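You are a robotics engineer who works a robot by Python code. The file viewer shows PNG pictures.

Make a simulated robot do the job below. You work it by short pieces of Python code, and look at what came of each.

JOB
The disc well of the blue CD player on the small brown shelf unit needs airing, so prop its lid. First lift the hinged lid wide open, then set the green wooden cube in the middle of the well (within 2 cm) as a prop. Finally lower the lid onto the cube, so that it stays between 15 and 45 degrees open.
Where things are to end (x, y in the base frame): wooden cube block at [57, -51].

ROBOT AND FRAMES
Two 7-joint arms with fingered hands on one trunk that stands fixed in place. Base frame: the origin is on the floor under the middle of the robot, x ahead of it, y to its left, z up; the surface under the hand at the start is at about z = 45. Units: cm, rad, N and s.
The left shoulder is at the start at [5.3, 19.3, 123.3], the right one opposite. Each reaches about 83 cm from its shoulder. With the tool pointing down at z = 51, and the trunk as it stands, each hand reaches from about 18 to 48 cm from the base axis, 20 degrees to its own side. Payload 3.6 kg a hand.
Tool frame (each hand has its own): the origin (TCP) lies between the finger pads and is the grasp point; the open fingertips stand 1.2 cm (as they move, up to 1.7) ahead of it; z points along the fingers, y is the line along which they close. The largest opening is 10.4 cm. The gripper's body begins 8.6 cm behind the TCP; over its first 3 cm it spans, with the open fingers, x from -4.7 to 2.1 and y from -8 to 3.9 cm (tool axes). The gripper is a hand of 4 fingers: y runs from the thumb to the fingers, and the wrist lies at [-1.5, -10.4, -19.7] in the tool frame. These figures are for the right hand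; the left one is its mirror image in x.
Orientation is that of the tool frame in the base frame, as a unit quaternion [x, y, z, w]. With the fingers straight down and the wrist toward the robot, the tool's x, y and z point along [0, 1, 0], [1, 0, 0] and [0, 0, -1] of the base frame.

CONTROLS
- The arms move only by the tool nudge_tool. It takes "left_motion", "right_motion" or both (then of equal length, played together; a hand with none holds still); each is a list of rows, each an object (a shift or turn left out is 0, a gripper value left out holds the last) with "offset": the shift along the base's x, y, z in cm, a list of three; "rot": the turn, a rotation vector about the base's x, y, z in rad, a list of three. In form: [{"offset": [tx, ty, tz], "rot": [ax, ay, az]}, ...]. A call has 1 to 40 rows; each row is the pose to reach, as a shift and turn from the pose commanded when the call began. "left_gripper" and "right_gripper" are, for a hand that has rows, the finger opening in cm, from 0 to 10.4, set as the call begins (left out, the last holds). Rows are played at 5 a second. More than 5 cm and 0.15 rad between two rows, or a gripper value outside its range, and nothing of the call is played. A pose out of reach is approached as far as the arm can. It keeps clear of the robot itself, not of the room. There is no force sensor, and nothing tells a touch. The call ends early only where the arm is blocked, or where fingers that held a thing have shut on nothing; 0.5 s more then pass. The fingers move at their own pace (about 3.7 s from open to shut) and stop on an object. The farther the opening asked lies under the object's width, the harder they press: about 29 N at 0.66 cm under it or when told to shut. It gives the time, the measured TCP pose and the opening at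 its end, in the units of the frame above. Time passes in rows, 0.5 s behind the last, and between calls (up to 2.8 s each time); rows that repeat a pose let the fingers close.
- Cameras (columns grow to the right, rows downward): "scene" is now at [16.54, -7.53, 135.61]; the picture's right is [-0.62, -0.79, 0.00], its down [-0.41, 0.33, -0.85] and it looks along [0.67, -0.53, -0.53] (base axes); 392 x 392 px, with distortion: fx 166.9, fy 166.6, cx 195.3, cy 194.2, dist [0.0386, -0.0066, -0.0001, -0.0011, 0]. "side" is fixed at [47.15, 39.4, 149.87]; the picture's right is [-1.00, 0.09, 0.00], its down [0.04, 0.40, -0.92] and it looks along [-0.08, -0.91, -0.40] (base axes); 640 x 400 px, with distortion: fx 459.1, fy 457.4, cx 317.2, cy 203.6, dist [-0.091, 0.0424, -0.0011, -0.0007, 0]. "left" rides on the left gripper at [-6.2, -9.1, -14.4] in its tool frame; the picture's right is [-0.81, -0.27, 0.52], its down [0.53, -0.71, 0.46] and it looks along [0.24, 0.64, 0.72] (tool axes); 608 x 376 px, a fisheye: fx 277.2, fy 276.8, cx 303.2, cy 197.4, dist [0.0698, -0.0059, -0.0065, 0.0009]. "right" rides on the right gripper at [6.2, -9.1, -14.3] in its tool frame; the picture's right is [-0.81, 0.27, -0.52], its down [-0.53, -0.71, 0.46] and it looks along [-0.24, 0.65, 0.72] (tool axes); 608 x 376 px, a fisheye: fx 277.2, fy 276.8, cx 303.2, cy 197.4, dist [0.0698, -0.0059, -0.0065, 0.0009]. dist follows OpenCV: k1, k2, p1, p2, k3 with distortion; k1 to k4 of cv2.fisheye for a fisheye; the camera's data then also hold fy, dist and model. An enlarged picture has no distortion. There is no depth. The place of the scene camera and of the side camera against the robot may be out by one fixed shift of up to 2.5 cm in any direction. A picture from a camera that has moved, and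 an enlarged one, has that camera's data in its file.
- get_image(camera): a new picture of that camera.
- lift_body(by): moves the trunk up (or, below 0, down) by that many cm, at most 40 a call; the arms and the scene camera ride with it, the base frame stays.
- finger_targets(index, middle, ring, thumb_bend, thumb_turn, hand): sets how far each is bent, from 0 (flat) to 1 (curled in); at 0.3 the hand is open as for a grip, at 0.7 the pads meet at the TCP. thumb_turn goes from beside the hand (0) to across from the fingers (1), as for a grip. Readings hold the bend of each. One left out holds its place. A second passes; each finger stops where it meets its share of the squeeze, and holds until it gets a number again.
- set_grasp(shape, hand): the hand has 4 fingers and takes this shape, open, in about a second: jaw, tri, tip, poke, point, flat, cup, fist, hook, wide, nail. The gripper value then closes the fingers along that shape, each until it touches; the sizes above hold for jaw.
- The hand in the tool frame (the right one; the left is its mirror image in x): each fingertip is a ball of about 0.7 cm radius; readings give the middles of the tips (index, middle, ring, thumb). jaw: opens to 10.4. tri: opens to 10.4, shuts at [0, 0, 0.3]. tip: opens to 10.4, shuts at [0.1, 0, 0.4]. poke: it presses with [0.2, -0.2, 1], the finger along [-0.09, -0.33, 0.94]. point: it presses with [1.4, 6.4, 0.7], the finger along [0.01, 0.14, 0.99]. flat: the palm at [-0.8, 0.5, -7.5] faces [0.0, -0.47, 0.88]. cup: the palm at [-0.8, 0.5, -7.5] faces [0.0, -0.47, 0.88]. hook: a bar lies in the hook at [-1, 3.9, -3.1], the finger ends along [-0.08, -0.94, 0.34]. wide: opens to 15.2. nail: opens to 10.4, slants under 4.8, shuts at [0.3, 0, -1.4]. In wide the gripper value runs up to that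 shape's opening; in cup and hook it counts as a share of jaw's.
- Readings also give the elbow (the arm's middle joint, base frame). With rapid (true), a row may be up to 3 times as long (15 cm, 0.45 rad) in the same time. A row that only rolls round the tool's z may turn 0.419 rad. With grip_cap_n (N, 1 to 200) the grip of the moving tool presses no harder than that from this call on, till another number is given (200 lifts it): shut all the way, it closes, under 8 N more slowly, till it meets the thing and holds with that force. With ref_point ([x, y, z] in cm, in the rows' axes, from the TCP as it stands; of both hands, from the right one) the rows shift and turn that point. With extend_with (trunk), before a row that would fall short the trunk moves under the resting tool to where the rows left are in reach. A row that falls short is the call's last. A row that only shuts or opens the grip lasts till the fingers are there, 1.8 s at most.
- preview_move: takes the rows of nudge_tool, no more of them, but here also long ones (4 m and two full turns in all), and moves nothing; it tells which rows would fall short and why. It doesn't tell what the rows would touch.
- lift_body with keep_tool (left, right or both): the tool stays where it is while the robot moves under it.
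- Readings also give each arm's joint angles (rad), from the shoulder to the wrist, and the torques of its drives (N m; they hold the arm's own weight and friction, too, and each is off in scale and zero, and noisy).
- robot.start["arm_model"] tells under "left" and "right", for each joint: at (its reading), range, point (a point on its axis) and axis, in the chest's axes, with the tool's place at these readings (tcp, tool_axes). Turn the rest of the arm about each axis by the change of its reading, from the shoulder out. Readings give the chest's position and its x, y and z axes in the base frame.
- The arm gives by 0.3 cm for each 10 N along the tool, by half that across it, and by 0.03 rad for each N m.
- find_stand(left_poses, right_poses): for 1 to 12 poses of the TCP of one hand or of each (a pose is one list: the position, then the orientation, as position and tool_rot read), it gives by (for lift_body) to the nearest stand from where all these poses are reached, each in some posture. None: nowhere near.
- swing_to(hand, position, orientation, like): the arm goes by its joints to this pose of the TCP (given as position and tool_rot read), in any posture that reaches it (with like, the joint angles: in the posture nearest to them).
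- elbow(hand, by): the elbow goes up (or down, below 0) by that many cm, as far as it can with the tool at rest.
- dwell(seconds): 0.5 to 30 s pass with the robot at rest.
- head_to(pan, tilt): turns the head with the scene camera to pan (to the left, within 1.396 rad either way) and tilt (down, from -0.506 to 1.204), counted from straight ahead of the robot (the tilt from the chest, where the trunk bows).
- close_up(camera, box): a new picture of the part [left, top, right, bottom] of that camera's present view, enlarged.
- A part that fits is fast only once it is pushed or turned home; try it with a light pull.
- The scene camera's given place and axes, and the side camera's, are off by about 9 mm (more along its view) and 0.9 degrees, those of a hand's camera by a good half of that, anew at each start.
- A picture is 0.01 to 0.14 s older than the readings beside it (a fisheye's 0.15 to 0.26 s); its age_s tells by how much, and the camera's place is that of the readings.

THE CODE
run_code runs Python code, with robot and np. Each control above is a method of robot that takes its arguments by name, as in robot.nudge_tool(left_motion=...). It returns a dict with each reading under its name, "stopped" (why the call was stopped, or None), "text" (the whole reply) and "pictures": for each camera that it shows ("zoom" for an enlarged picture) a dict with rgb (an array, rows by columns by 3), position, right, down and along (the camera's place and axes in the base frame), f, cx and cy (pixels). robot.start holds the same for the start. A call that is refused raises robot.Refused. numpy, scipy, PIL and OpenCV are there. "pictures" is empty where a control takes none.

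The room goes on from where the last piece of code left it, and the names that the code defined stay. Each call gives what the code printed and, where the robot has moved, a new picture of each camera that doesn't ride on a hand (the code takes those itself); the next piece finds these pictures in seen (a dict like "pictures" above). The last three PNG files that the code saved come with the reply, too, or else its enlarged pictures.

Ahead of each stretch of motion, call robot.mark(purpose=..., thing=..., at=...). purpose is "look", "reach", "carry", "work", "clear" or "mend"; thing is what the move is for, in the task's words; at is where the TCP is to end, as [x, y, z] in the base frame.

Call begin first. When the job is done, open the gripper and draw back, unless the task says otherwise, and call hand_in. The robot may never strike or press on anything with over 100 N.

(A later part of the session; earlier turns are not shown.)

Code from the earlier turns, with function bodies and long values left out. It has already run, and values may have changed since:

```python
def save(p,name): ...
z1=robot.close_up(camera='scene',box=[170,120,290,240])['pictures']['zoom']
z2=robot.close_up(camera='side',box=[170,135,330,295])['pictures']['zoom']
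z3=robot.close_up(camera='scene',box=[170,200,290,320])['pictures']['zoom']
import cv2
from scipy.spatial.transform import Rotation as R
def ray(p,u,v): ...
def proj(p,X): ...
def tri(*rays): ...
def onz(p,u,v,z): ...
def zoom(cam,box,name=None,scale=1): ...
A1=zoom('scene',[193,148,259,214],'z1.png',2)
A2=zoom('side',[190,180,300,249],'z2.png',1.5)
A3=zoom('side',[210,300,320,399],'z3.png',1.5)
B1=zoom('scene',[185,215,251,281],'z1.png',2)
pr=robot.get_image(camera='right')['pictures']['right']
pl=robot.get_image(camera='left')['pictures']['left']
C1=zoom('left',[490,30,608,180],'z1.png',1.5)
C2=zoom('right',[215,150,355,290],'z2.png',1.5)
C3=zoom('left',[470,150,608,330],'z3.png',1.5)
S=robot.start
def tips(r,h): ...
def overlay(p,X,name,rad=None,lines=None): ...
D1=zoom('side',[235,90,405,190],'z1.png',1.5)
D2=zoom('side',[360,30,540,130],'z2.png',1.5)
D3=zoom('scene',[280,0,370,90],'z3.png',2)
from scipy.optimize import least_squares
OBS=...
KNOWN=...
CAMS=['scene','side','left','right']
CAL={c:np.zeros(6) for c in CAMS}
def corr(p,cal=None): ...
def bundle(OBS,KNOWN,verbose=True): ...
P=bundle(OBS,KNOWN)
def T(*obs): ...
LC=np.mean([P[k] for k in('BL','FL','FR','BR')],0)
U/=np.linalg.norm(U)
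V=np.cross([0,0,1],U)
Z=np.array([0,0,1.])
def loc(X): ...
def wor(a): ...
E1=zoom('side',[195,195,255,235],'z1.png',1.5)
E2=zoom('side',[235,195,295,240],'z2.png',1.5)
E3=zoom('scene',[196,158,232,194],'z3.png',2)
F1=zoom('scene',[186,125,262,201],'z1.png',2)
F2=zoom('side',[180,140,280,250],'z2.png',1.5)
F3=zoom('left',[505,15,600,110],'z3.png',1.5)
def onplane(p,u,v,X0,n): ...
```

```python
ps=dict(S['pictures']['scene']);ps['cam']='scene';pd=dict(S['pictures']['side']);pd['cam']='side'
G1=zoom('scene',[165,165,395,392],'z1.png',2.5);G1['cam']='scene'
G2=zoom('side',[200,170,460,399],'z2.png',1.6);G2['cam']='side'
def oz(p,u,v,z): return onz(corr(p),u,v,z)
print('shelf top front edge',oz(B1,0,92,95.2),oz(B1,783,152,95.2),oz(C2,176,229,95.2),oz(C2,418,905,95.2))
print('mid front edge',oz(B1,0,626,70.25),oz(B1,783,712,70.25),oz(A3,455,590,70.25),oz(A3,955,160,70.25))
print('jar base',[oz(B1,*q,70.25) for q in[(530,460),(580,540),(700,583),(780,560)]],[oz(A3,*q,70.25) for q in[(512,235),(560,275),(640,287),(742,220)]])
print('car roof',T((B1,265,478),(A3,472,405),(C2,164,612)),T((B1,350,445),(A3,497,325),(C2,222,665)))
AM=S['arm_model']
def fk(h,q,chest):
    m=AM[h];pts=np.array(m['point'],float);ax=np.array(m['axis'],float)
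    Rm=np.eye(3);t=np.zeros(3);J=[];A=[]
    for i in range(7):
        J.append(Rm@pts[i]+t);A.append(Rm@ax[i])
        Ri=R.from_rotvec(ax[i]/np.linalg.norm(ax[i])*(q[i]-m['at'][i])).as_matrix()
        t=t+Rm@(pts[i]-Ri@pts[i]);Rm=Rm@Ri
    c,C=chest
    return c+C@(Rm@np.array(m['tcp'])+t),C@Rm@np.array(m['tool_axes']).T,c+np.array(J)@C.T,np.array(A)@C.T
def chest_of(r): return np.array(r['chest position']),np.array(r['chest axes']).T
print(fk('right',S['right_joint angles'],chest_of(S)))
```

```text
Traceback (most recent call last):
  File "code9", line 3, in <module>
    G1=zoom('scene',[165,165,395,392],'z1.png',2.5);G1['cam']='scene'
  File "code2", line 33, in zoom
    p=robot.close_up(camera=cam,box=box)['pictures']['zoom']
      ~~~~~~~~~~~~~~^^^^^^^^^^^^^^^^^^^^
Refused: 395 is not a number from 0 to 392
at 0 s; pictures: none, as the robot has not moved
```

```python
G1=zoom('scene',[165,165,392,392],'z1.png',2.5);G1['cam']='scene'
G2=zoom('side',[200,170,460,399],'z2.png',1.6);G2['cam']='side'
def oz(p,u,v,z): return onz(corr(p),u,v,z)
print('shelf top front edge',oz(B1,0,92,95.2),oz(B1,783,152,95.2),oz(C2,176,229,95.2),oz(C2,418,905,95.2))
print('mid front edge',oz(B1,0,626,70.25),oz(B1,783,712,70.25),oz(A3,455,590,70.25),oz(A3,955,160,70.25))
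print('jar base',[oz(B1,*q,70.25) for q in[(530,460),(580,540),(700,583),(780,560)]],[oz(A3,*q,70.25) for q in[(512,235),(560,275),(640,287),(742,220)]])
print('car roof',T((B1,265,478),(A3,472,405),(C2,164,612)),T((B1,350,445),(A3,497,325),(C2,222,665)))
AM=S['arm_model']
def fk(h,q,chest):
    m=AM[h];pts=np.array(m['point'],float);ax=np.array(m['axis'],float)
    Rm=np.eye(3);t=np.zeros(3);J=[];A=[]
    for i in range(7):
        J.append(Rm@pts[i]+t);A.append(Rm@ax[i])
        Ri=R.from_rotvec(ax[i]/np.linalg.norm(ax[i])*(q[i]-m['at'][i])).as_matrix()
        t=t+Rm@(pts[i]-Ri@pts[i]);Rm=Rm@Ri
    c,C=chest
    return c+C@(Rm@np.array(m['tcp'])+t),C@Rm@np.array(m['tool_axes']).T,c+np.array(J)@C.T,np.array(A)@C.T
def chest_of(r): return np.array(r['chest position']),np.array(r['chest axes']).T
print(fk('right',S['right_joint angles'],chest_of(S)))
```

```text
shelf top front edge [ 54.73 -31.09  95.2 ] [ 39.2 -46.9  95.2] [ 56.1 -29.8  95.2] [ 36.94 -48.89  95.2 ]
mid front edge [ 55.3  -30.56  70.25] [ 36.12 -49.78  70.25] [ 52.36 -33.77  70.25] [ 30.01 -56.87  70.25]
jar base [array([ 48.56, -50.85,  70.25]), array([ 44.96, -49.59,  70.25]), array([ 41.06, -51.63,  70.25]), array([ 39.86, -54.73,  70.25])] [array([ 50.34, -53.5 ,  70.25]), array([ 48.25, -50.71,  70.25]), array([ 44.82, -49.65,  70.25]), array([ 40.11, -53.59,  70.25])]
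car roof (array([ 51.82, -39.58,  74.15]), array([0.39, 0.37, 0.15])) (array([ 50.78, -43.03,  74.65]), array([0.12, 0.12, 0.01]))
(array([ 24.4 , -34.18, 136.56]), array([[-0.,  1.,  0.],
       [ 1.,  0.,  0.],
       [ 0.,  0., -1.]]), array([[  5.36, -12.44, 123.39],
       [  5.36, -19.24, 123.39],
       [  3.78, -28.18, 125.68],
       [  1.25, -48.57, 133.65],
       [  5.34, -46.05, 142.04],
       [ 13.94, -35.7 , 156.26],
       [ 17.26, -35.7 , 151.88]]), array([[ 0.  , -1.  ,  0.  ],
       [-0.82, -0.  , -0.57],
       [-0.17, -0.95,  0.24],
       [-0.9 ,  0.25,  0.36],
       [ 0.44,  0.53,  0.73],
       [-0.45,  0.83, -0.34],
       [ 0.6 ,  0.  , -0.8 ]]))
at 0 s; pictures: z1.png, z2.png
```

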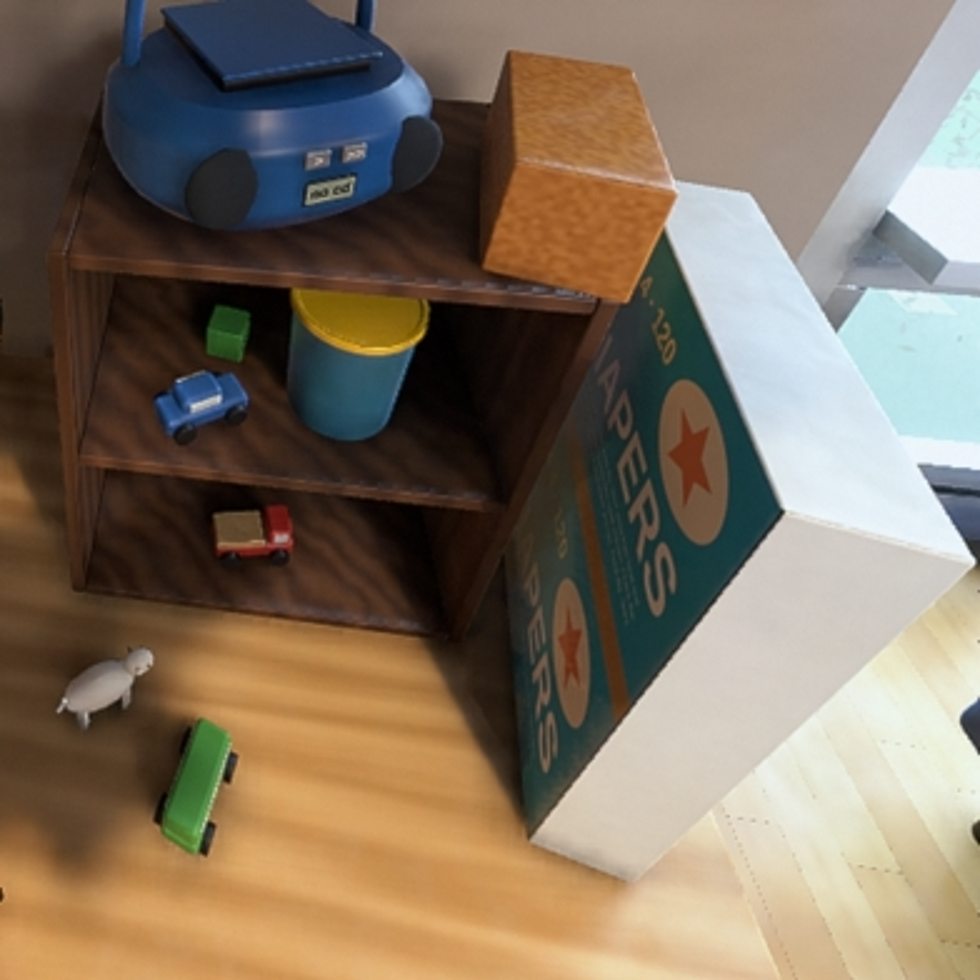

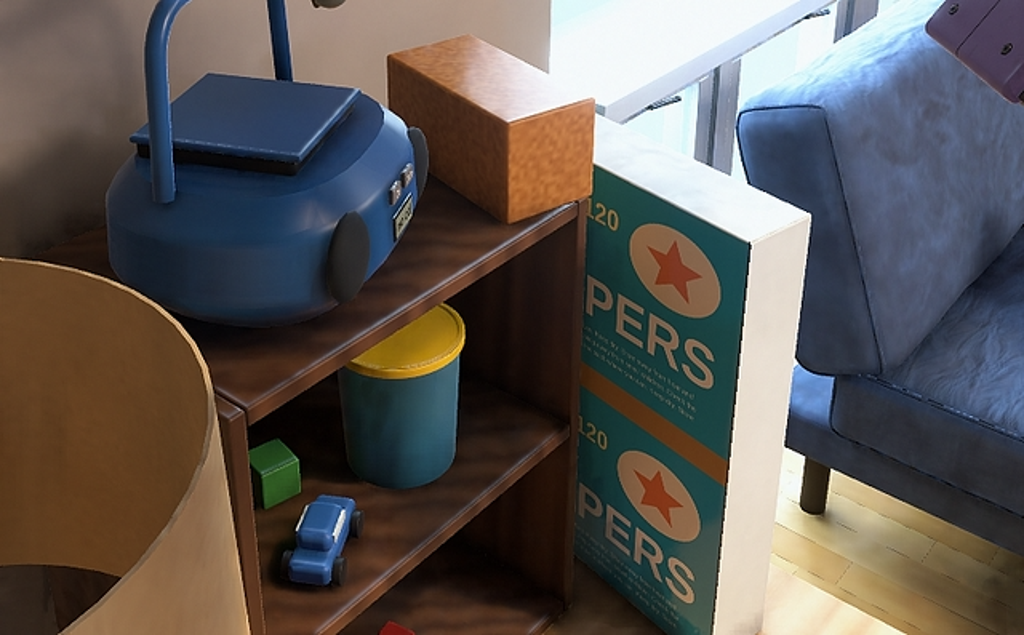

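```python
print('diaper',T((G1,784,513),(G2,750,243)),T((G1,972,560),(G2,810,216)))
print('box',T((G1,510,165),(G2,508,124)),T((G1,676,192),(G2,594,100)),T((G1,510,52),(G2,388,55)),T((G1,632,66),(G2,470,35)))
print('shelfR',T((G1,503,508),(G2,569,428)))
print('jar lid front',[oz(G1,*q,z) for z in(83,) for q in[(293,295),(365,350),(428,315)]],[oz(G2,*q,83) for q in[(465,335),(395,372),(440,304)]])
# lamp rim circle fit
rim=[(ps,6,207),(ps,40,178),(ps,100,162),(ps,155,177),(ps,130,205),(ps,45,224),(pd,5,296),(pd,110,263),(pd,190,276),(pd,221,315),(pd,185,390),(pl,280,170),(pl,380,80),(pl,446,130),(pl,420,190),(pl,340,227)]
def f(x): return [np.linalg.norm(oz(p,u,v,x[2])[:2]-x[:2])-x[3] for p,u,v in rim]
s=least_squares(f,[65,-10,110,18]);print('lamp',s.x,np.round(s.fun,1))
robot.mark(purpose='reach',thing='hinged lid of the blue CD player',at=[41,-45,107])
r=robot.set_grasp(shape='flat',hand='right');print(r['text'])
H1=zoom('side',[330,0,520,119],'z1.png',1.5);H1['cam']='side'
pr2=robot.get_image(camera='right')['pictures']['right'];save(pr2,'r.png')
H2=zoom('scene',[250,0,392,100],'z2.png',2);H2['cam']='scene'
```

```text
diaper (array([ 14.72, -49.15,  94.93]), array([0.13, 0.13])) (array([  7.81, -53.93,  94.68]), array([0.03, 0.03]))
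box (array([ 35.37, -53.34, 105.07]), array([0.16, 0.16])) (array([ 27.03, -59.12, 104.69]), array([0.08, 0.08])) (array([ 45.11, -71.36, 104.67]), array([0.06, 0.06])) (array([ 36.73, -75.94, 104.95]), array([0.12, 0.12]))
shelfR (array([ 28.43, -57.12,  69.96]), array([0.13, 0.13]))
jar lid front [array([ 49.92, -51.14,  83.  ]), array([ 41.38, -50.95,  83.  ]), array([ 40.41, -59.06,  83.  ])] [array([ 38.98, -55.16,  83.  ]), array([ 45.61, -50.03,  83.  ]), array([ 40.96, -60.56,  83.  ])]
lamp [ 73.67 -10.25 109.18  18.6 ] [-0.1  0.1  1.1  0.1  0.4 -0.1 -0.5 -0.1 -0.7 -0.2  0.7 -0.7 -0.2  0.2
  0.  -0.1]
t: 0.9
left_position: [41.94, -3.11, 135.32]
left_tool_rot: [0.707, 0.707, 0.001, 0.0]
left_width: 10.36
left_shape: jaw
left_bend: [0.3, 0.3, 0.3, 0.3, 0.97]
left_fingertips: [[-0.64, 5.75, 0.28], [1.04, 5.88, 0.41], [2.79, 5.97, -0.06], [0.01, -5.9, 0.22]]
left_joint angles: [2.674, 0.274, -1.365, 1.595, 1.653, -1.796, 1.339]
left_joint torques: [10.59, 1.57, 4.78, -2.81, -0.44, 0.11, 0.02]
left_elbow: [28.25, 25.33, 144.23]
right_position: [24.43, -34.23, 136.51]
right_tool_rot: [0.707, 0.707, 0.0, 0.0]
right_width: 0.0
right_shape: flat
right_bend: [0.03, 0.01, 0.03, 0.33, 0.08]
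right_fingertips: [[1.08, 9.19, -1.89], [-1.06, 10.47, -1.75], [-3.16, 9.53, -2.06], [4.8, 5.23, -4.54]]
right_joint angles: [0.986, 1.873, 0.562, 1.984, -1.061, 1.89, -2.552]
right_joint torques: [1.72, 8.37, 3.4, -3.14, -0.46, -0.65, 0.1]
right_elbow: [1.15, -48.75, 133.47]
trunk travel left (down, up): [-46.1, 7.5]
chest position: [3.5, 0.02, 124.13]
chest axes: [[0.9287, 0.0, -0.3708], [0.0, 1.0, 0.0], [0.3708, 0.0, 0.9287]]
head pan, tilt: [-0.668, 0.555]
at 1 s; pictures: scene, side, z1.png, r.png, z2.png
```

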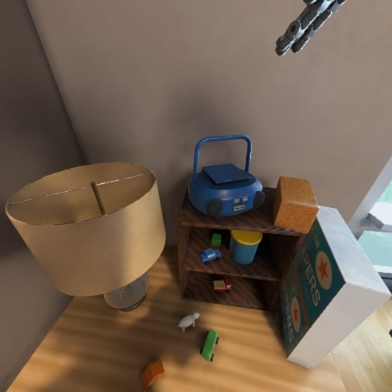

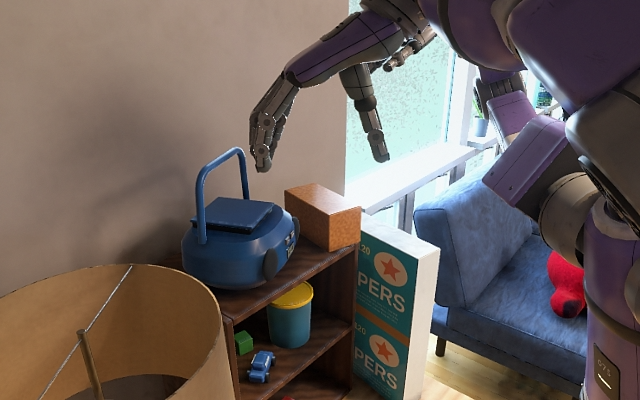

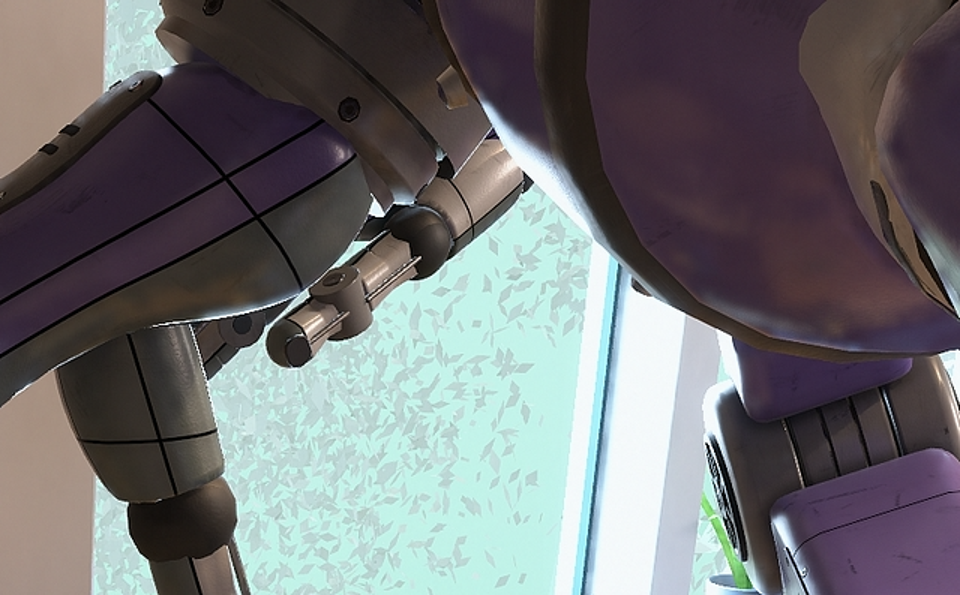

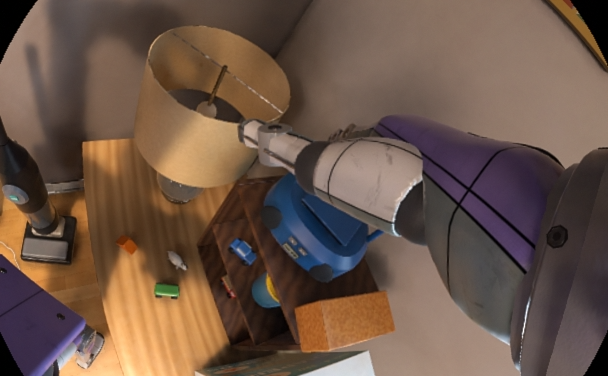

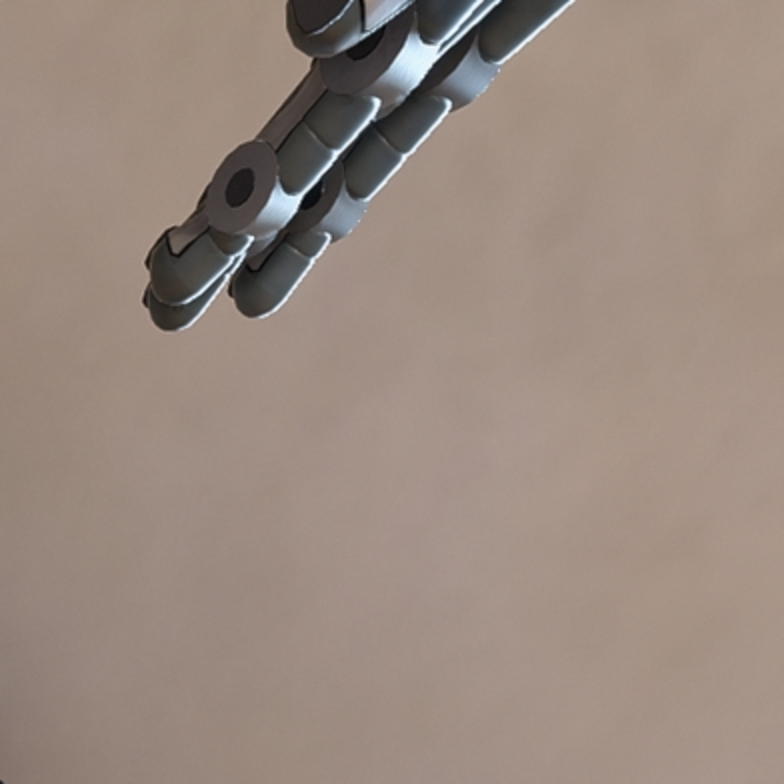

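```python
from scipy.spatial.transform import Slerp, RotationSpline
from scipy.interpolate import PchipInterpolator, CubicSpline
R0=R.from_matrix(np.array([[0,1,0],[1,0,0],[0,0,-1.]]))
CMD={h:(np.array(r[h+'_position']),R.from_quat(r[h+'_tool_rot'])) for h in('left','right')}
LAST=r
def resync(r,h): CMD[h]=(np.array(r[h+'_position']),R.from_quat(r[h+'_tool_rot']))
def rows_of(h,poses):
    p0,r0=CMD[h]
    return [{'offset':[float(a) for a in p-p0],'rot':[float(a) for a in (q*r0.inv()).as_rotvec()]} for p,q in poses]
def path(h,way,step=3.0,rstep=.1,ease=True,start=None):
    W=[start or CMD[h]]+list(way)
    d=[max(np.linalg.norm(b[0]-a[0])/step,(b[1]*a[1].inv()).magnitude()/rstep,1e-3) for a,b in zip(W,W[1:])]
    s=np.r_[0,np.cumsum(d)]
    fp=PchipInterpolator(s,np.array([w[0] for w in W]));fr=Slerp(s,R.concatenate([w[1] for w in W]))
    n=int(np.ceil(s[-1]))+(3 if ease else 0)
    v=np.ones(n)
    if ease:
        for i,k in enumerate([.3,.6,.85]):
            v[i]=min(v[i],k);v[-1-i]=min(v[-1-i],k)
    t=np.minimum(np.cumsum(v)/v.sum()*s[-1],s[-1])
    return [(fp(x),fr(x)) for x in t]
def brief(r,h='right'):
    print('t',r['t'],'stopped',r['stopped'])
    for k in('position','tool_rot','width','bend','fingertips','joint angles','joint torques','elbow'): print(' ',k,r[h+'_'+k])
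    print('  chest',r['chest position'],r['chest axes'][0])
def go(h,poses,grip=None,**kw):
    global LAST
    a={h+'_motion':rows_of(h,poses)}
    if grip is not None: a[h+'_gripper']=grip
    r=robot.nudge_tool(**a,**kw);LAST=r
    e=np.array(r[h+'_position'])-poses[-1][0];er=(R.from_quat(r[h+'_tool_rot'])*poses[-1][1].inv()).as_rotvec()
    print('err',e,np.degrees(er))
    if r['stopped']: resync(r,h);print(r['text'][:600])
    else: CMD[h]=poses[-1]
    brief(r,h);return r
def prev(h,poses): 
    t=robot.preview_move(**{h+'_motion':rows_of(h,poses)})['text'];print(t);return t
YAW=np.arctan2(U[1],U[0])
def Rflat(tilt,yaw=YAW): return R.from_euler('z',yaw)*R.from_euler('y',-np.radians(tilt))*R0
MT=np.array([-1.06,10.47,-1.75])
def tippose(u,v,z,tilt):
    q=Rflat(tilt);return wor([u,v,z])-q.apply(MT),q
pp=path('right',[tippose(-12.5,0,112,-10),tippose(-9.6,0,108.2,-12)],step=2.6)
print(len(pp),pp[-1][0]);prev('right',pp)
```

```text
16 [ 37.9  -43.01 108.67]
every row is in reach
right fingertips at the last pose, as now bent (base frame): [[47.0, -45.1, 108.6], [47.5, -47.6, 108.2], [45.9, -49.3, 108.7], [45.1, -40.5, 111.9]]
at 1 s; pictures: scene, side
```

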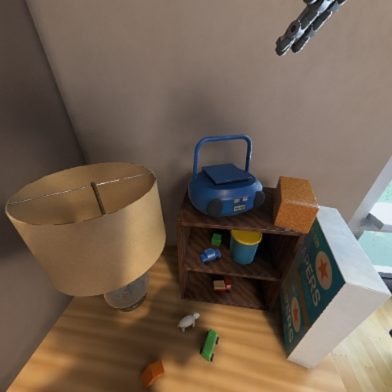

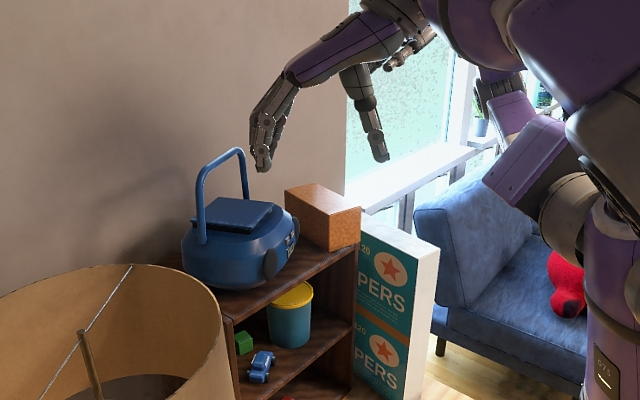

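```python
robot.mark(purpose='reach',thing='hinged lid of the blue CD player',at=[float(a) for a in pp[-1][0]])
r=go('right',pp)
def zoomat(cam,X,half,name,scale=1.5,base=None):
    b=dict(base or robot.get_image(camera=cam)['pictures'][cam]);b['cam']=cam
    u,v=proj(corr(b),X)[0];Hh,Ww=b['rgb'].shape[:2]
    hv=half*(Hh/Ww if cam=='side' else 1)
    box=[max(0,u-half),max(0,v-hv),min(Ww,u+half),min(Hh,v+hv)]
    p=zoom(cam,[int(round(a)) for a in box],name,scale);p['cam']=cam;return p
tp=tips(r,'right');print(loc(tp))
I1=zoomat('side',tp[1],45,'z1.png');I2=zoomat('scene',tp[1],25,'z2.png',2)
overlay(corr(I1),tp,'z1.png',.7);overlay(corr(I2),tp,'z2.png',.7)
pr3=robot.get_image(camera='right')['pictures']['right'];save(pr3,'r.png')
```

```text
err [-0.02  0.1  -0.39] [ 0.31 -0.11  0.21]
t 4.8 stopped None
  position [37.88, -42.91, 108.28]
  tool_rot [0.812, 0.574, -0.058, -0.087]
  width 0.0
  bend [0.0, 0.0, 0.0, 0.7, 0.0]
  fingertips [[1.17, 9.75, -2.53], [-0.95, 10.58, -1.91], [-3.23, 9.8, -2.5], [4.13, 5.58, -4.72]]
  joint angles [1.438, 1.723, -0.895, 2.073, -1.712, 1.351, -2.4]
  joint torques [5.65, 6.45, 7.48, -0.42, -0.4, -0.55, 0.08]
  elbow [3.74, -50.33, 126.21]
  chest [3.49, 0.01, 124.18] [0.9291, 0.0, -0.3699]
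[[-10.2    2.36 108.73]
 [ -9.51   0.24 107.94]
 [-10.14  -2.04 108.67]
 [-13.83   5.29 111.76]]
at 5 s; pictures: scene, side, z1.png, z2.png, r.png
```

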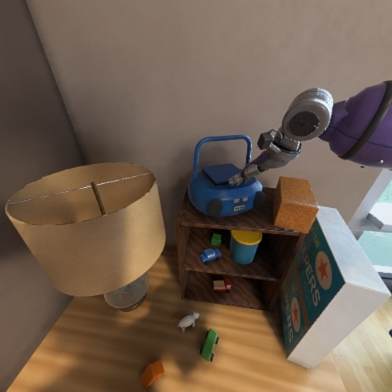

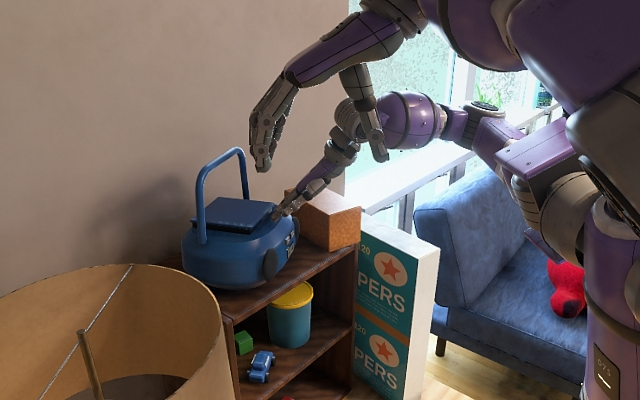

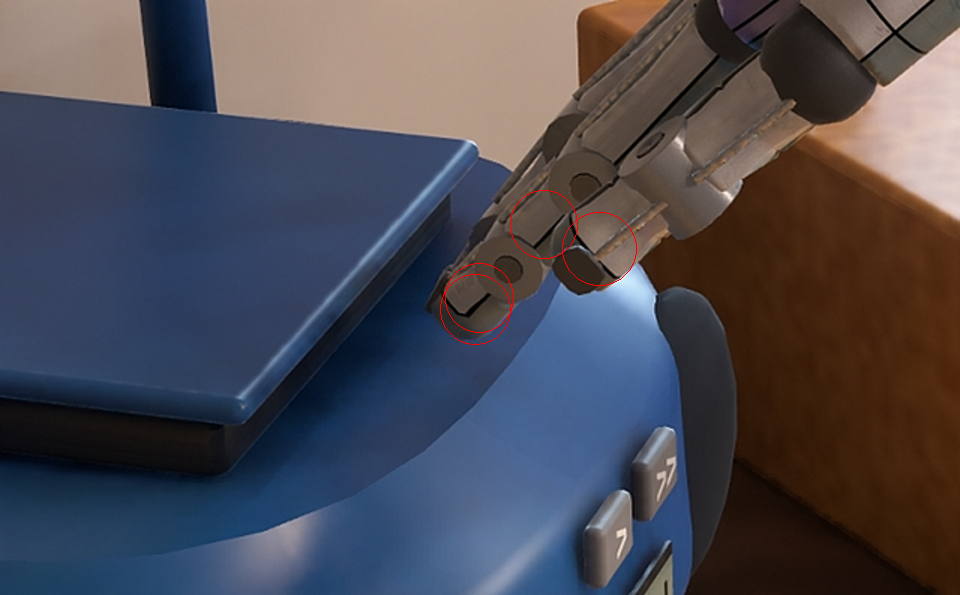

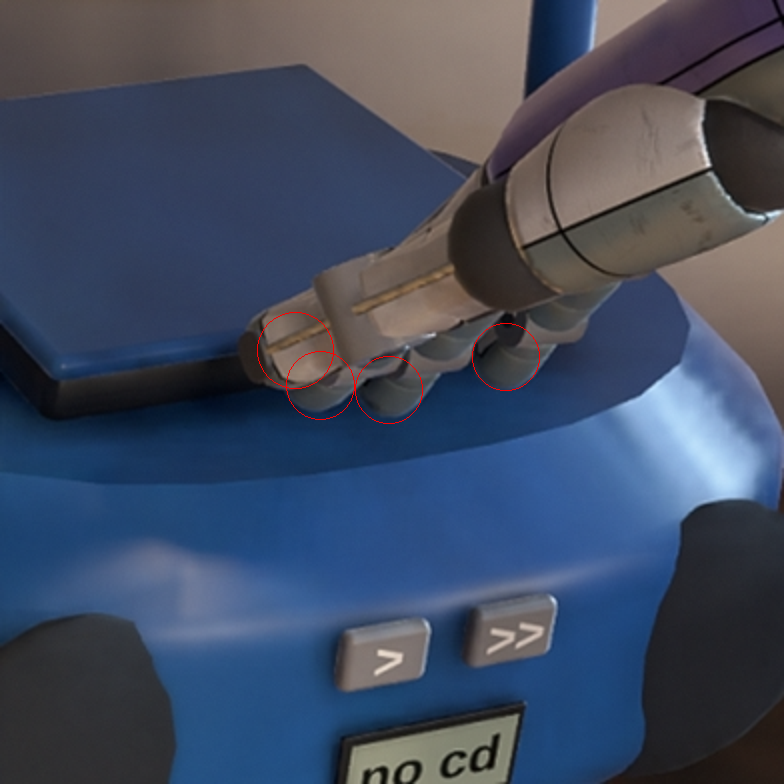

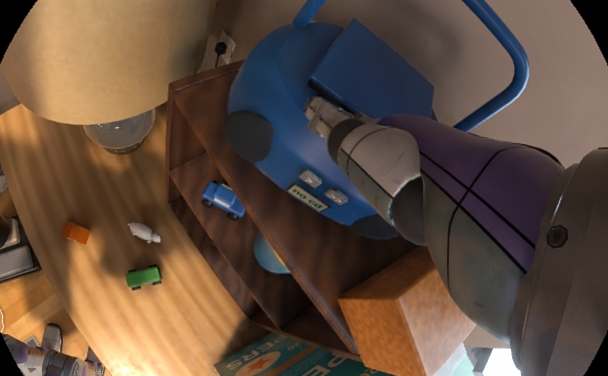

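```python
g=robot.get_image(camera='right');print(g['text'])
I3=zoom('right',[270,40,400,220],'z3.png',1.6);I3['cam']='right'
I4=zoomat('side',tp[1],54,'z1.png');I5=zoomat('scene',tp[1],33,'z2.png',2)
```

```text
taken
at 5 s; pictures: z3.png, z1.png, z2.png
```

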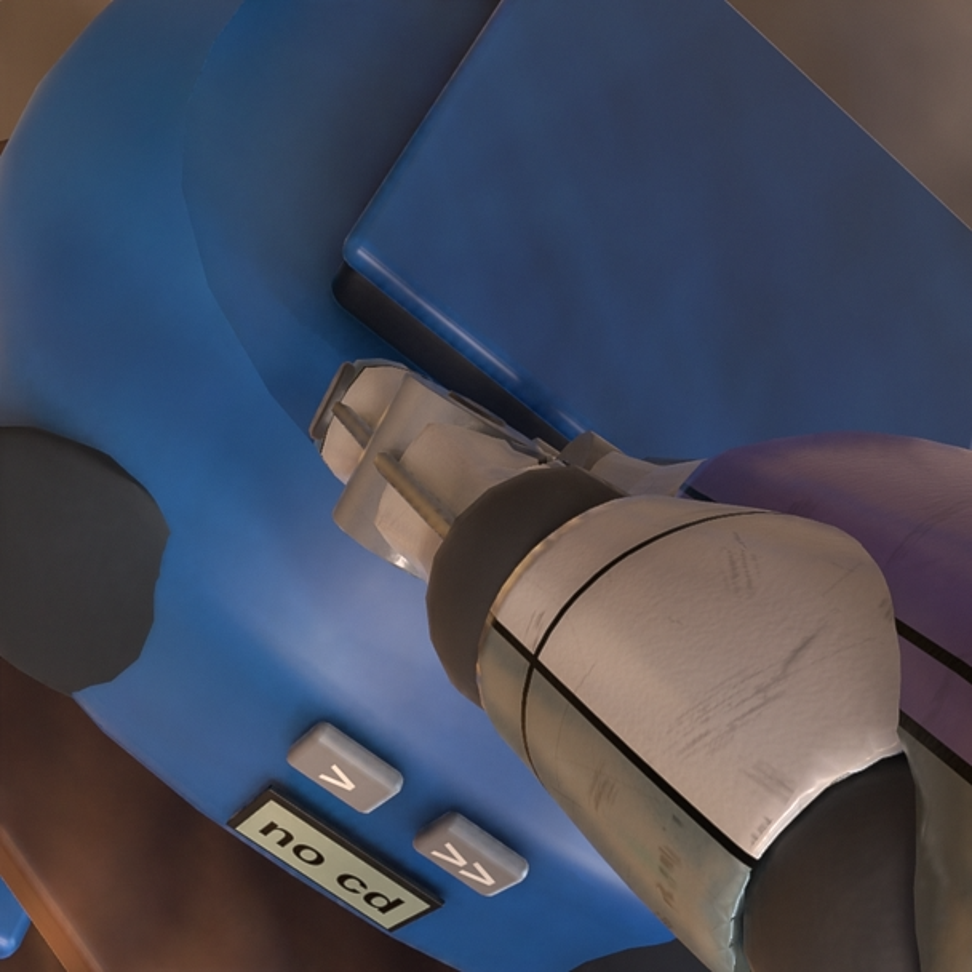

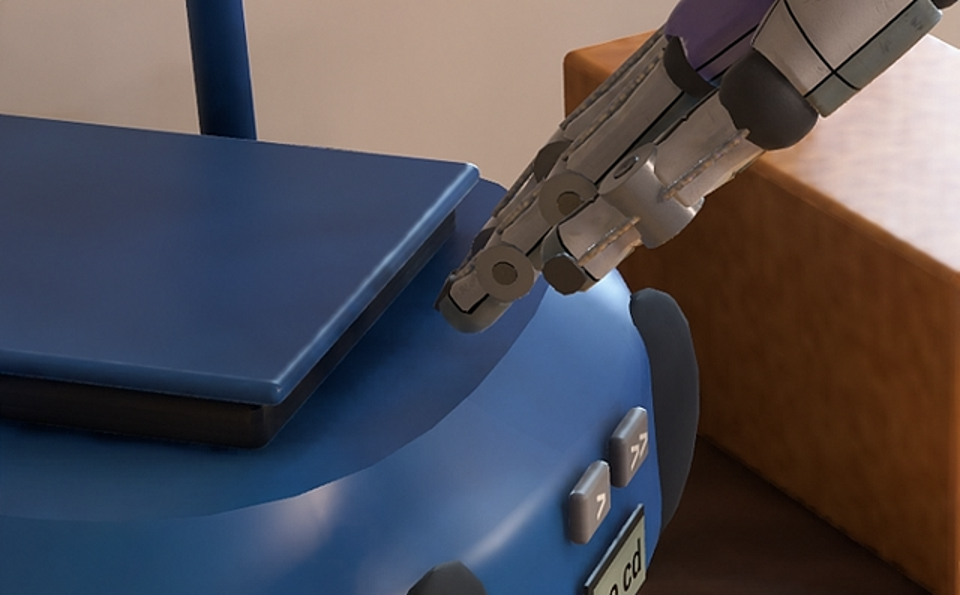

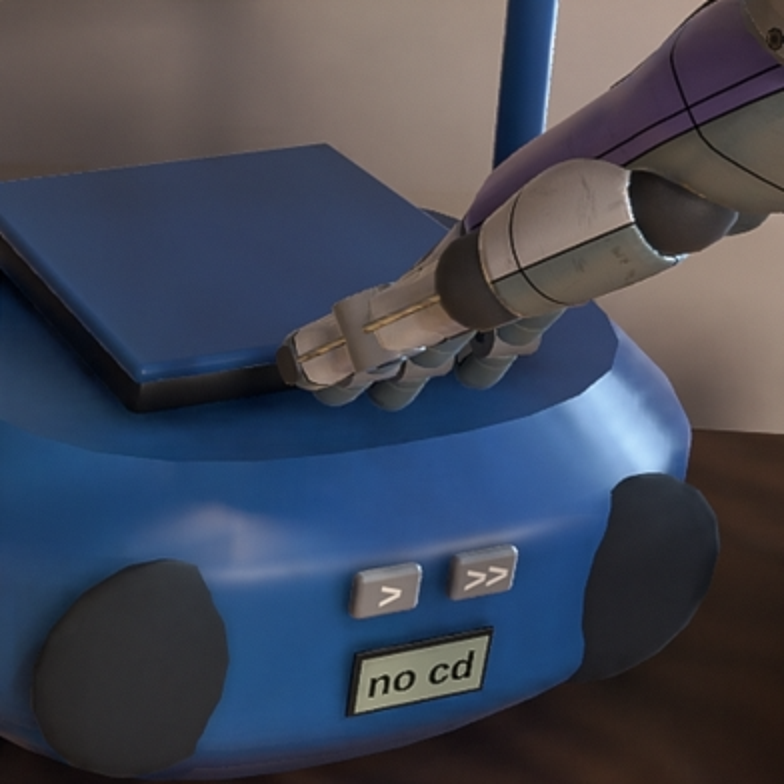

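```python
def camM(p): return np.stack([p['right'],p['down'],p['along']],1)
Rt=R.from_quat(S['right_tool_rot']);CT=Rt.inv().apply(pr['position']-np.array(S['right_position']));CR=Rt.inv()*R.from_matrix(camM(pr))
def tool_from_cam(p):
    q=R.from_matrix(camM(p))*CR.inv();return p['position']-q.apply(CT),q
pt,qt=tool_from_cam(I3);print(pt,CMD['right'][0],np.degrees((qt*CMD['right'][1].inv()).as_rotvec()))
tp2=pt+qt.apply(np.array(r['right_fingertips']));print(loc(tp2))
for k,uv in {'FL':(352,245),'b1':(337,778),'b2':(465,866),'dTL':(268,797),'dTR':(432,906),'dBR':(391,930),'dBL':(237,828)}.items(): OBS[k].append((I3,)+uv)
OBS['wFL']=[(A1,268,446),(A2,531,468),(I3,334,292),(I4,264,447),(I5,137,412)]
OBS['wBL']=[(A1,108,272),(A2,31,406)];OBS['wFR']=[(A1,661,386),(A2,714,259)]
KNOWN+=[(I4,468,303,tp2[0]),(I5,336,382,tp2[0]),(I5,391,386,tp2[1]),(I5,479,365,tp2[2])]
P=bundle(OBS,KNOWN)
for k in('BL','FL','FR','BR','wFL','wBL','wFR'): print(k,loc(P[k]))
for p,u,v,X in KNOWN: print(proj(corr(p),X),u,v)
```

```text
[ 38.02 -43.07 108.24] [ 37.9  -43.01 108.67] [ 0.4  -0.02  0.2 ]
[[-10.01   2.25 108.67]
 [ -9.32   0.14 107.88]
 [ -9.95  -2.14 108.6 ]
 [-13.64   5.18 111.71]]
cost 31.371795718687128
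scene [-0.37  0.13  1.5 ] [ 0.46 -0.12 -0.21]
side [ 0.59 -0.23 -0.52] [ 0.45 -0.07 -0.04]
left [ 0.27  0.32 -0.25] [0.17 0.12 0.4 ]
right [0.01 0.2  0.42] [-0.07 -0.29  0.07]
[ 0.06  1.37 -1.18]
BL [ 65.3  -46.87 108.28] [0.22 0.26 0.19] [0.05 0.04 0.06]
FL [ 52.32 -42.18 108.28] [0.14 0.18 0.15] [0.04 0.1  0.21 0.15 0.01]
FR [ 47.73 -54.77 108.28] [0.15 0.31 0.19] [0.02 0.04 0.03]
BR [ 60.73 -59.39 108.32] [0.21 0.35 0.2 ] [0.04 0.03 0.05]
b1 [ 45.   -44.98 103.48] [0.12 0.2  0.18] [0.05 0.02 0.05 0.04 0.  ]
b2 [ 43.97 -47.91 103.47] [0.12 0.21 0.18] [0.05 0.09 0.15 0.08 0.04]
dTL [ 45.2  -44.45 101.48] [0.15 0.21 0.23] [0.04 0.05 0.07 0.01]
dTR [ 43.83 -48.33 101.5 ] [0.12 0.22 0.19] [0.04 0.04 0.11 0.07 0.03]
dBR [ 43.79 -48.38  99.65] [0.15 0.24 0.25] [0.04 0.01 0.04 0.01]
dBL [ 45.25 -44.53  99.53] [0.15 0.21 0.25] [0.09 0.06 0.09 0.07]
wr [ 50.58 -38.7   71.48] [0.19 0.24 0.39] [0.04 0.07 0.05]
wf [ 49.15 -44.08  71.49] [0.18 0.26 0.39] [0.1  0.11 0.09]
c1 [ 57.68 -47.86  74.2 ] [0.24 0.35 0.42] [0.08 0.08]
c2 [ 54.55 -50.06  74.1 ] [0.22 0.37 0.42] [0.01 0.01]
c3 [ 56.65 -53.27  73.95] [0.24 0.4  0.43] [0.02 0.02]
c1b [ 57.75 -48.03  70.29] [0.24 0.36 0.45] [0.01 0.01]
c2b [ 54.53 -50.06  70.3 ] [0.23 0.38 0.46] [0.05 0.05]
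sh [ 56.05 -29.98  95.07] [0.18 0.17 0.23] [0.11 0.17 0.2  0.21]
wFL [ 52.68 -42.56 106.7 ] [0.14 0.19 0.15] [0.05 0.08 0.12 0.05 0.03]
wBL [ 64.98 -47.01 106.64] [0.23 0.29 0.2 ] [0.02 0.02]
wFR [ 48.34 -54.86 106.48] [0.16 0.35 0.2 ] [0.07 0.07]
BL [  6.89   6.68 108.28]
FL [ -6.91   6.71 108.28]
FR [ -6.98  -6.69 108.28]
BR [  6.82  -6.65 108.32]
wFL [ -6.44   6.48 106.7 ]
wBL [  6.64   6.44 106.64]
wFR [ -6.38  -6.56 106.48]
[[824.6  388.34]] 822 387
[[167.62 439.15]] 166 443
[[436.58 365.93]] 438 366
[[229.49 548.75]] 222 552
[[268.62 573.16]] 272 570
[[469.73 307.78]] 468 303
[[338.4  384.64]] 336 382
[[390.45 388.08]] 391 386
[[478.63 362.95]] 479 365
at 5 s; pictures: none, as the robot has not moved
```

```python
MT=np.array([-1.0,10.58,-1.9])
BIAS=pt+qt.apply(MT)-(CMD['right'][0]+CMD['right'][1].apply(MT));print(BIAS)
def tippose(u,v,z,tilt):
    q=Rflat(tilt);return wor([u,v,z])-q.apply(MT)-BIAS,q
pp=[tippose(u,.14,z,-12) for u,z in[(-9.0,107.7),(-8.5,107.5),(-8.0,107.42),(-7.65,107.4),(-7.45,107.4)]]
robot.mark(purpose='reach',thing='hinged lid of the blue CD player',at=[float(a) for a in pp[-1][0]])
r=go('right',pp)
tp=tips(r,'right');print(loc(tp))
I1=zoomat('side',tp[1],40,'z1.png');I2=zoomat('scene',tp[1],25,'z2.png',2)
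I3b=zoom('right',[290,70,390,150],'z3.png',1.6);I3b['cam']='right'
```

```text
[ 0.14 -0.02 -0.46]
err [-0.1   0.05 -0.09] [ 0.28 -0.27  0.2 ]
t 6.1 stopped None
  position [39.57, -43.55, 108.11]
  tool_rot [0.812, 0.574, -0.057, -0.086]
  width 0.0
  bend [0.0, 0.0, 0.0, 0.7, 0.0]
  fingertips [[1.17, 9.75, -2.53], [-0.95, 10.58, -1.91], [-3.23, 9.8, -2.5], [4.13, 5.58, -4.72]]
  joint angles [1.429, 1.667, -0.885, 2.009, -1.737, 1.367, -2.423]
  joint torques [6.37, 5.76, 7.9, -0.87, -0.53, -0.53, 0.03]
  elbow [5.53, -50.62, 125.48]
  chest [3.46, 0.02, 124.18] [0.9292, 0.0, -0.3696]
[[ -8.39   2.32 108.59]
 [ -7.7    0.21 107.8 ]
 [ -8.33  -2.08 108.53]
 [-12.03   5.25 111.61]]
at 6 s; pictures: scene, side, z1.png, z2.png, z3.png
```

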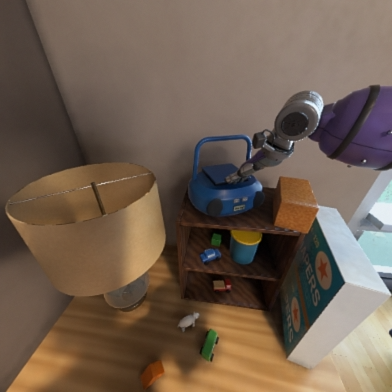

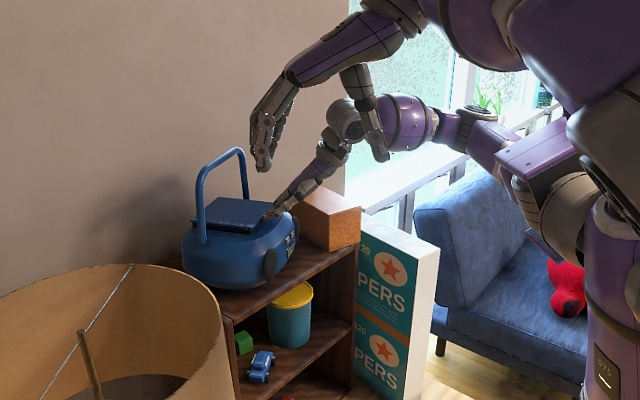

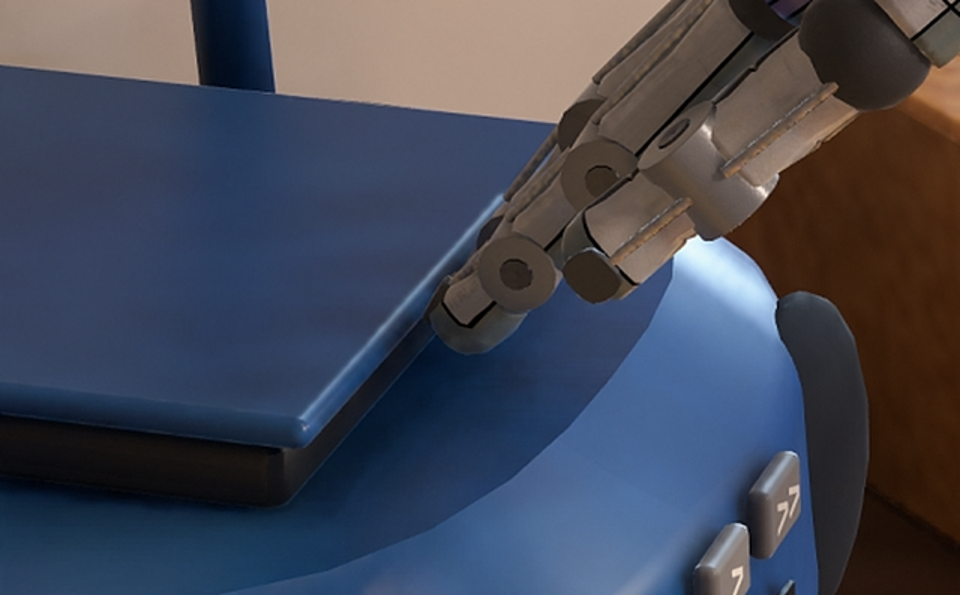

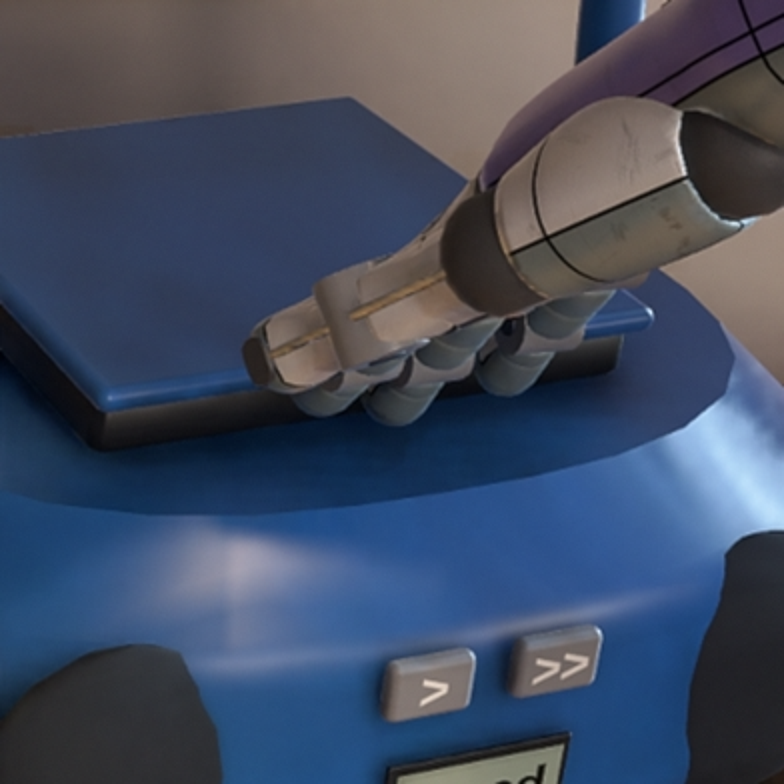

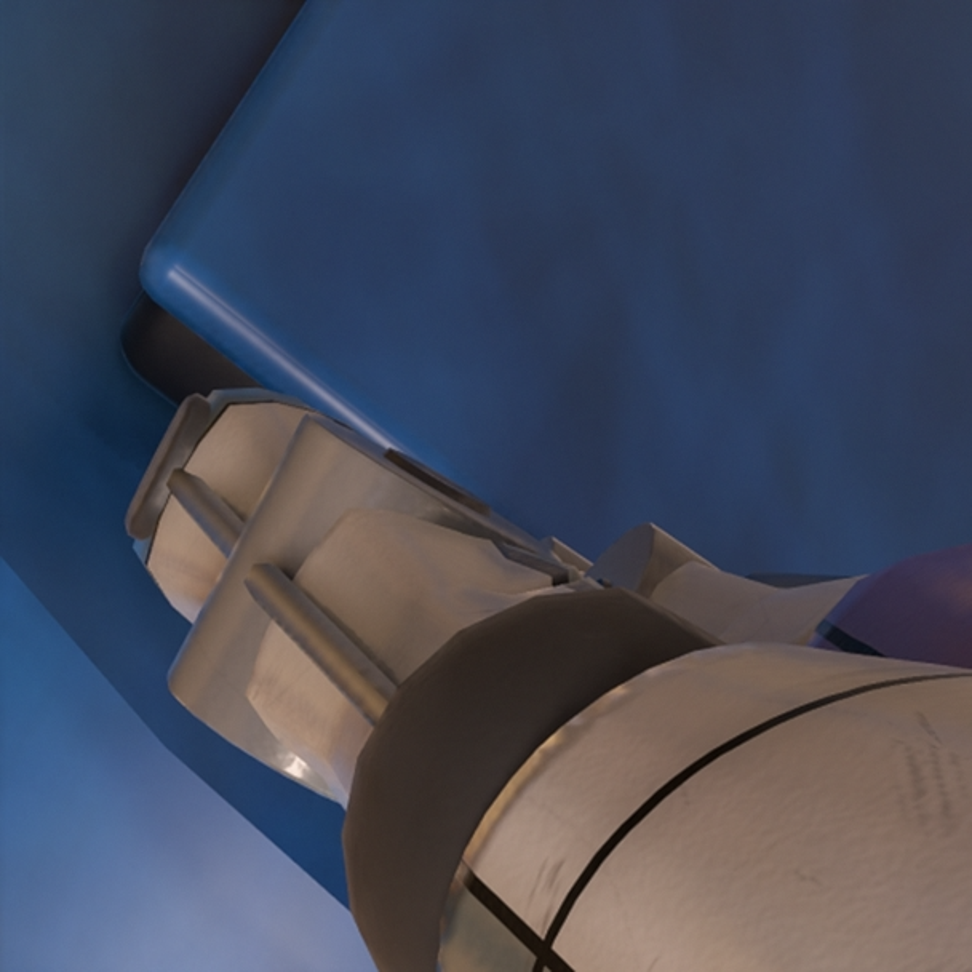

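```python
pt,qt=tool_from_cam(robot.get_image(camera='right')['pictures']['right']);print(pt,loc(pt+qt.apply(MT)))
E2b=zoom('side',[235,195,295,240],'z2.png',1.5);E2b['cam']='side'
def shift(a,b,box):
    x0,y0,x1,y1=box
    A=cv2.cvtColor(a['rgb'],cv2.COLOR_RGB2GRAY);B=cv2.cvtColor(b['rgb'],cv2.COLOR_RGB2GRAY)
    m=cv2.matchTemplate(B,A[y0:y1,x0:x1],cv2.TM_CCOEFF_NORMED);_,s,_,l=cv2.minMaxLoc(m);return l[0]-x0,l[1]-y0,round(s,2)
print(shift(E2,E2b,[270,390,350,455]),shift(E2,E2b,[795,455,870,585]),shift(E2,E2b,[230,480,320,540]))
A1b=zoom('scene',[193,148,259,214],'z1.png',2);A1b['cam']='scene'
print(shift(A1,A1b,[240,370,310,415]),shift(A1,A1b,[470,650,630,760]))
```

```text
[ 39.65 -43.65 107.95] [ -7.59   0.1  107.6 ]
(-1, 1, 0.98) (0, 0, 0.99) (1, -1, 0.96)
(-3, 1, 0.98) (-2, 1, 0.99)
at 6 s; pictures: z2.png, z1.png
```

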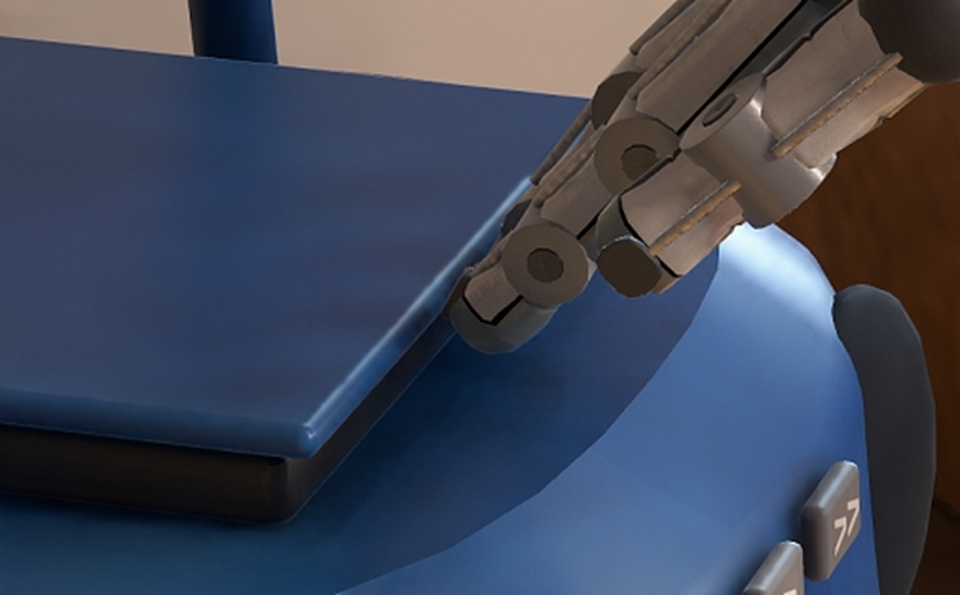

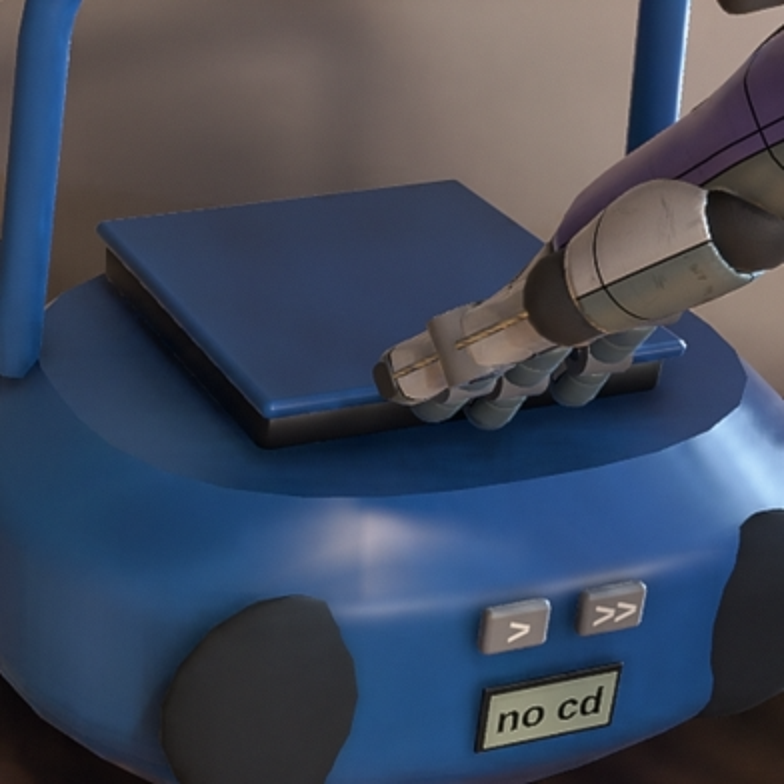

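```python
HG=np.array([6.7,108.0])
def lidpt(th,rad,nor):
    t=np.radians(th);return HG+rad*np.array([-np.cos(t),np.sin(t)])+nor*np.array([np.sin(t),np.cos(t)])
BIAS=np.array([0,0,-0.2])
print(loc(CMD['right'][0]+CMD['right'][1].apply(MT)+BIAS))
seq=[(0,14.08,-.45,-12),(1,14.03,-.45,-11.5),(2.5,13.97,-.45,-10.5),(4.5,13.87,-.47,-9),(7,13.72,-.52,-6.5),(9.5,13.55,-.6,-4),(12,13.35,-.68,-1.5),(14,13.2,-.72,0)]
pp=[tippose(lidpt(th,ra,no)[0],.14,lidpt(th,ra,no)[1],ti) for th,ra,no,ti in seq]
robot.mark(purpose='work',thing='hinged lid of the blue CD player',at=[float(a) for a in pp[-1][0]])
r=go('right',pp);print(loc(tips(r,'right')))
def views(n=3):
    global Fs,Fd,Fr
    Fs=zoom('scene',[186,125,276,215],'z1.png',2);Fs['cam']='scene'
    Fd=zoom('side',[170,140,330,260],'z2.png',1.5);Fd['cam']='side'
    Fr=dict(robot.get_image(camera='right')['pictures']['right']);Fr['cam']='right';save(Fr,'r.png')
views()
```

```text
[ -7.59   0.11 107.66]
err [-0.   -0.1  -0.05] [0.09 0.07 0.1 ]
t 8.1 stopped None
  position [41.07, -44.17, 108.74]
  tool_rot [0.817, 0.576, 0.0, -0.001]
  width 0.0
  bend [0.0, 0.0, 0.0, 0.7, 0.0]
  fingertips [[1.17, 9.75, -2.53], [-1.05, 10.9, -2.3], [-3.23, 9.8, -2.5], [4.13, 5.58, -4.72]]
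  joint angles [1.417, 1.761, -0.93, 2.119, -1.885, 1.15, -2.318]
  joint torques [5.34, 6.44, 7.73, -0.94, -0.45, -0.64, 0.04]
  elbow [3.17, -50.37, 126.61]
  chest [3.47, 0.02, 124.18] [0.9291, 0.0, -0.3698]
[[ -7.08   2.23 111.26]
 [ -5.92   0.01 111.02]
 [ -7.02  -2.17 111.22]
 [-11.25   5.18 113.46]]
at 8 s; pictures: scene, side, z1.png, z2.png, r.png
```

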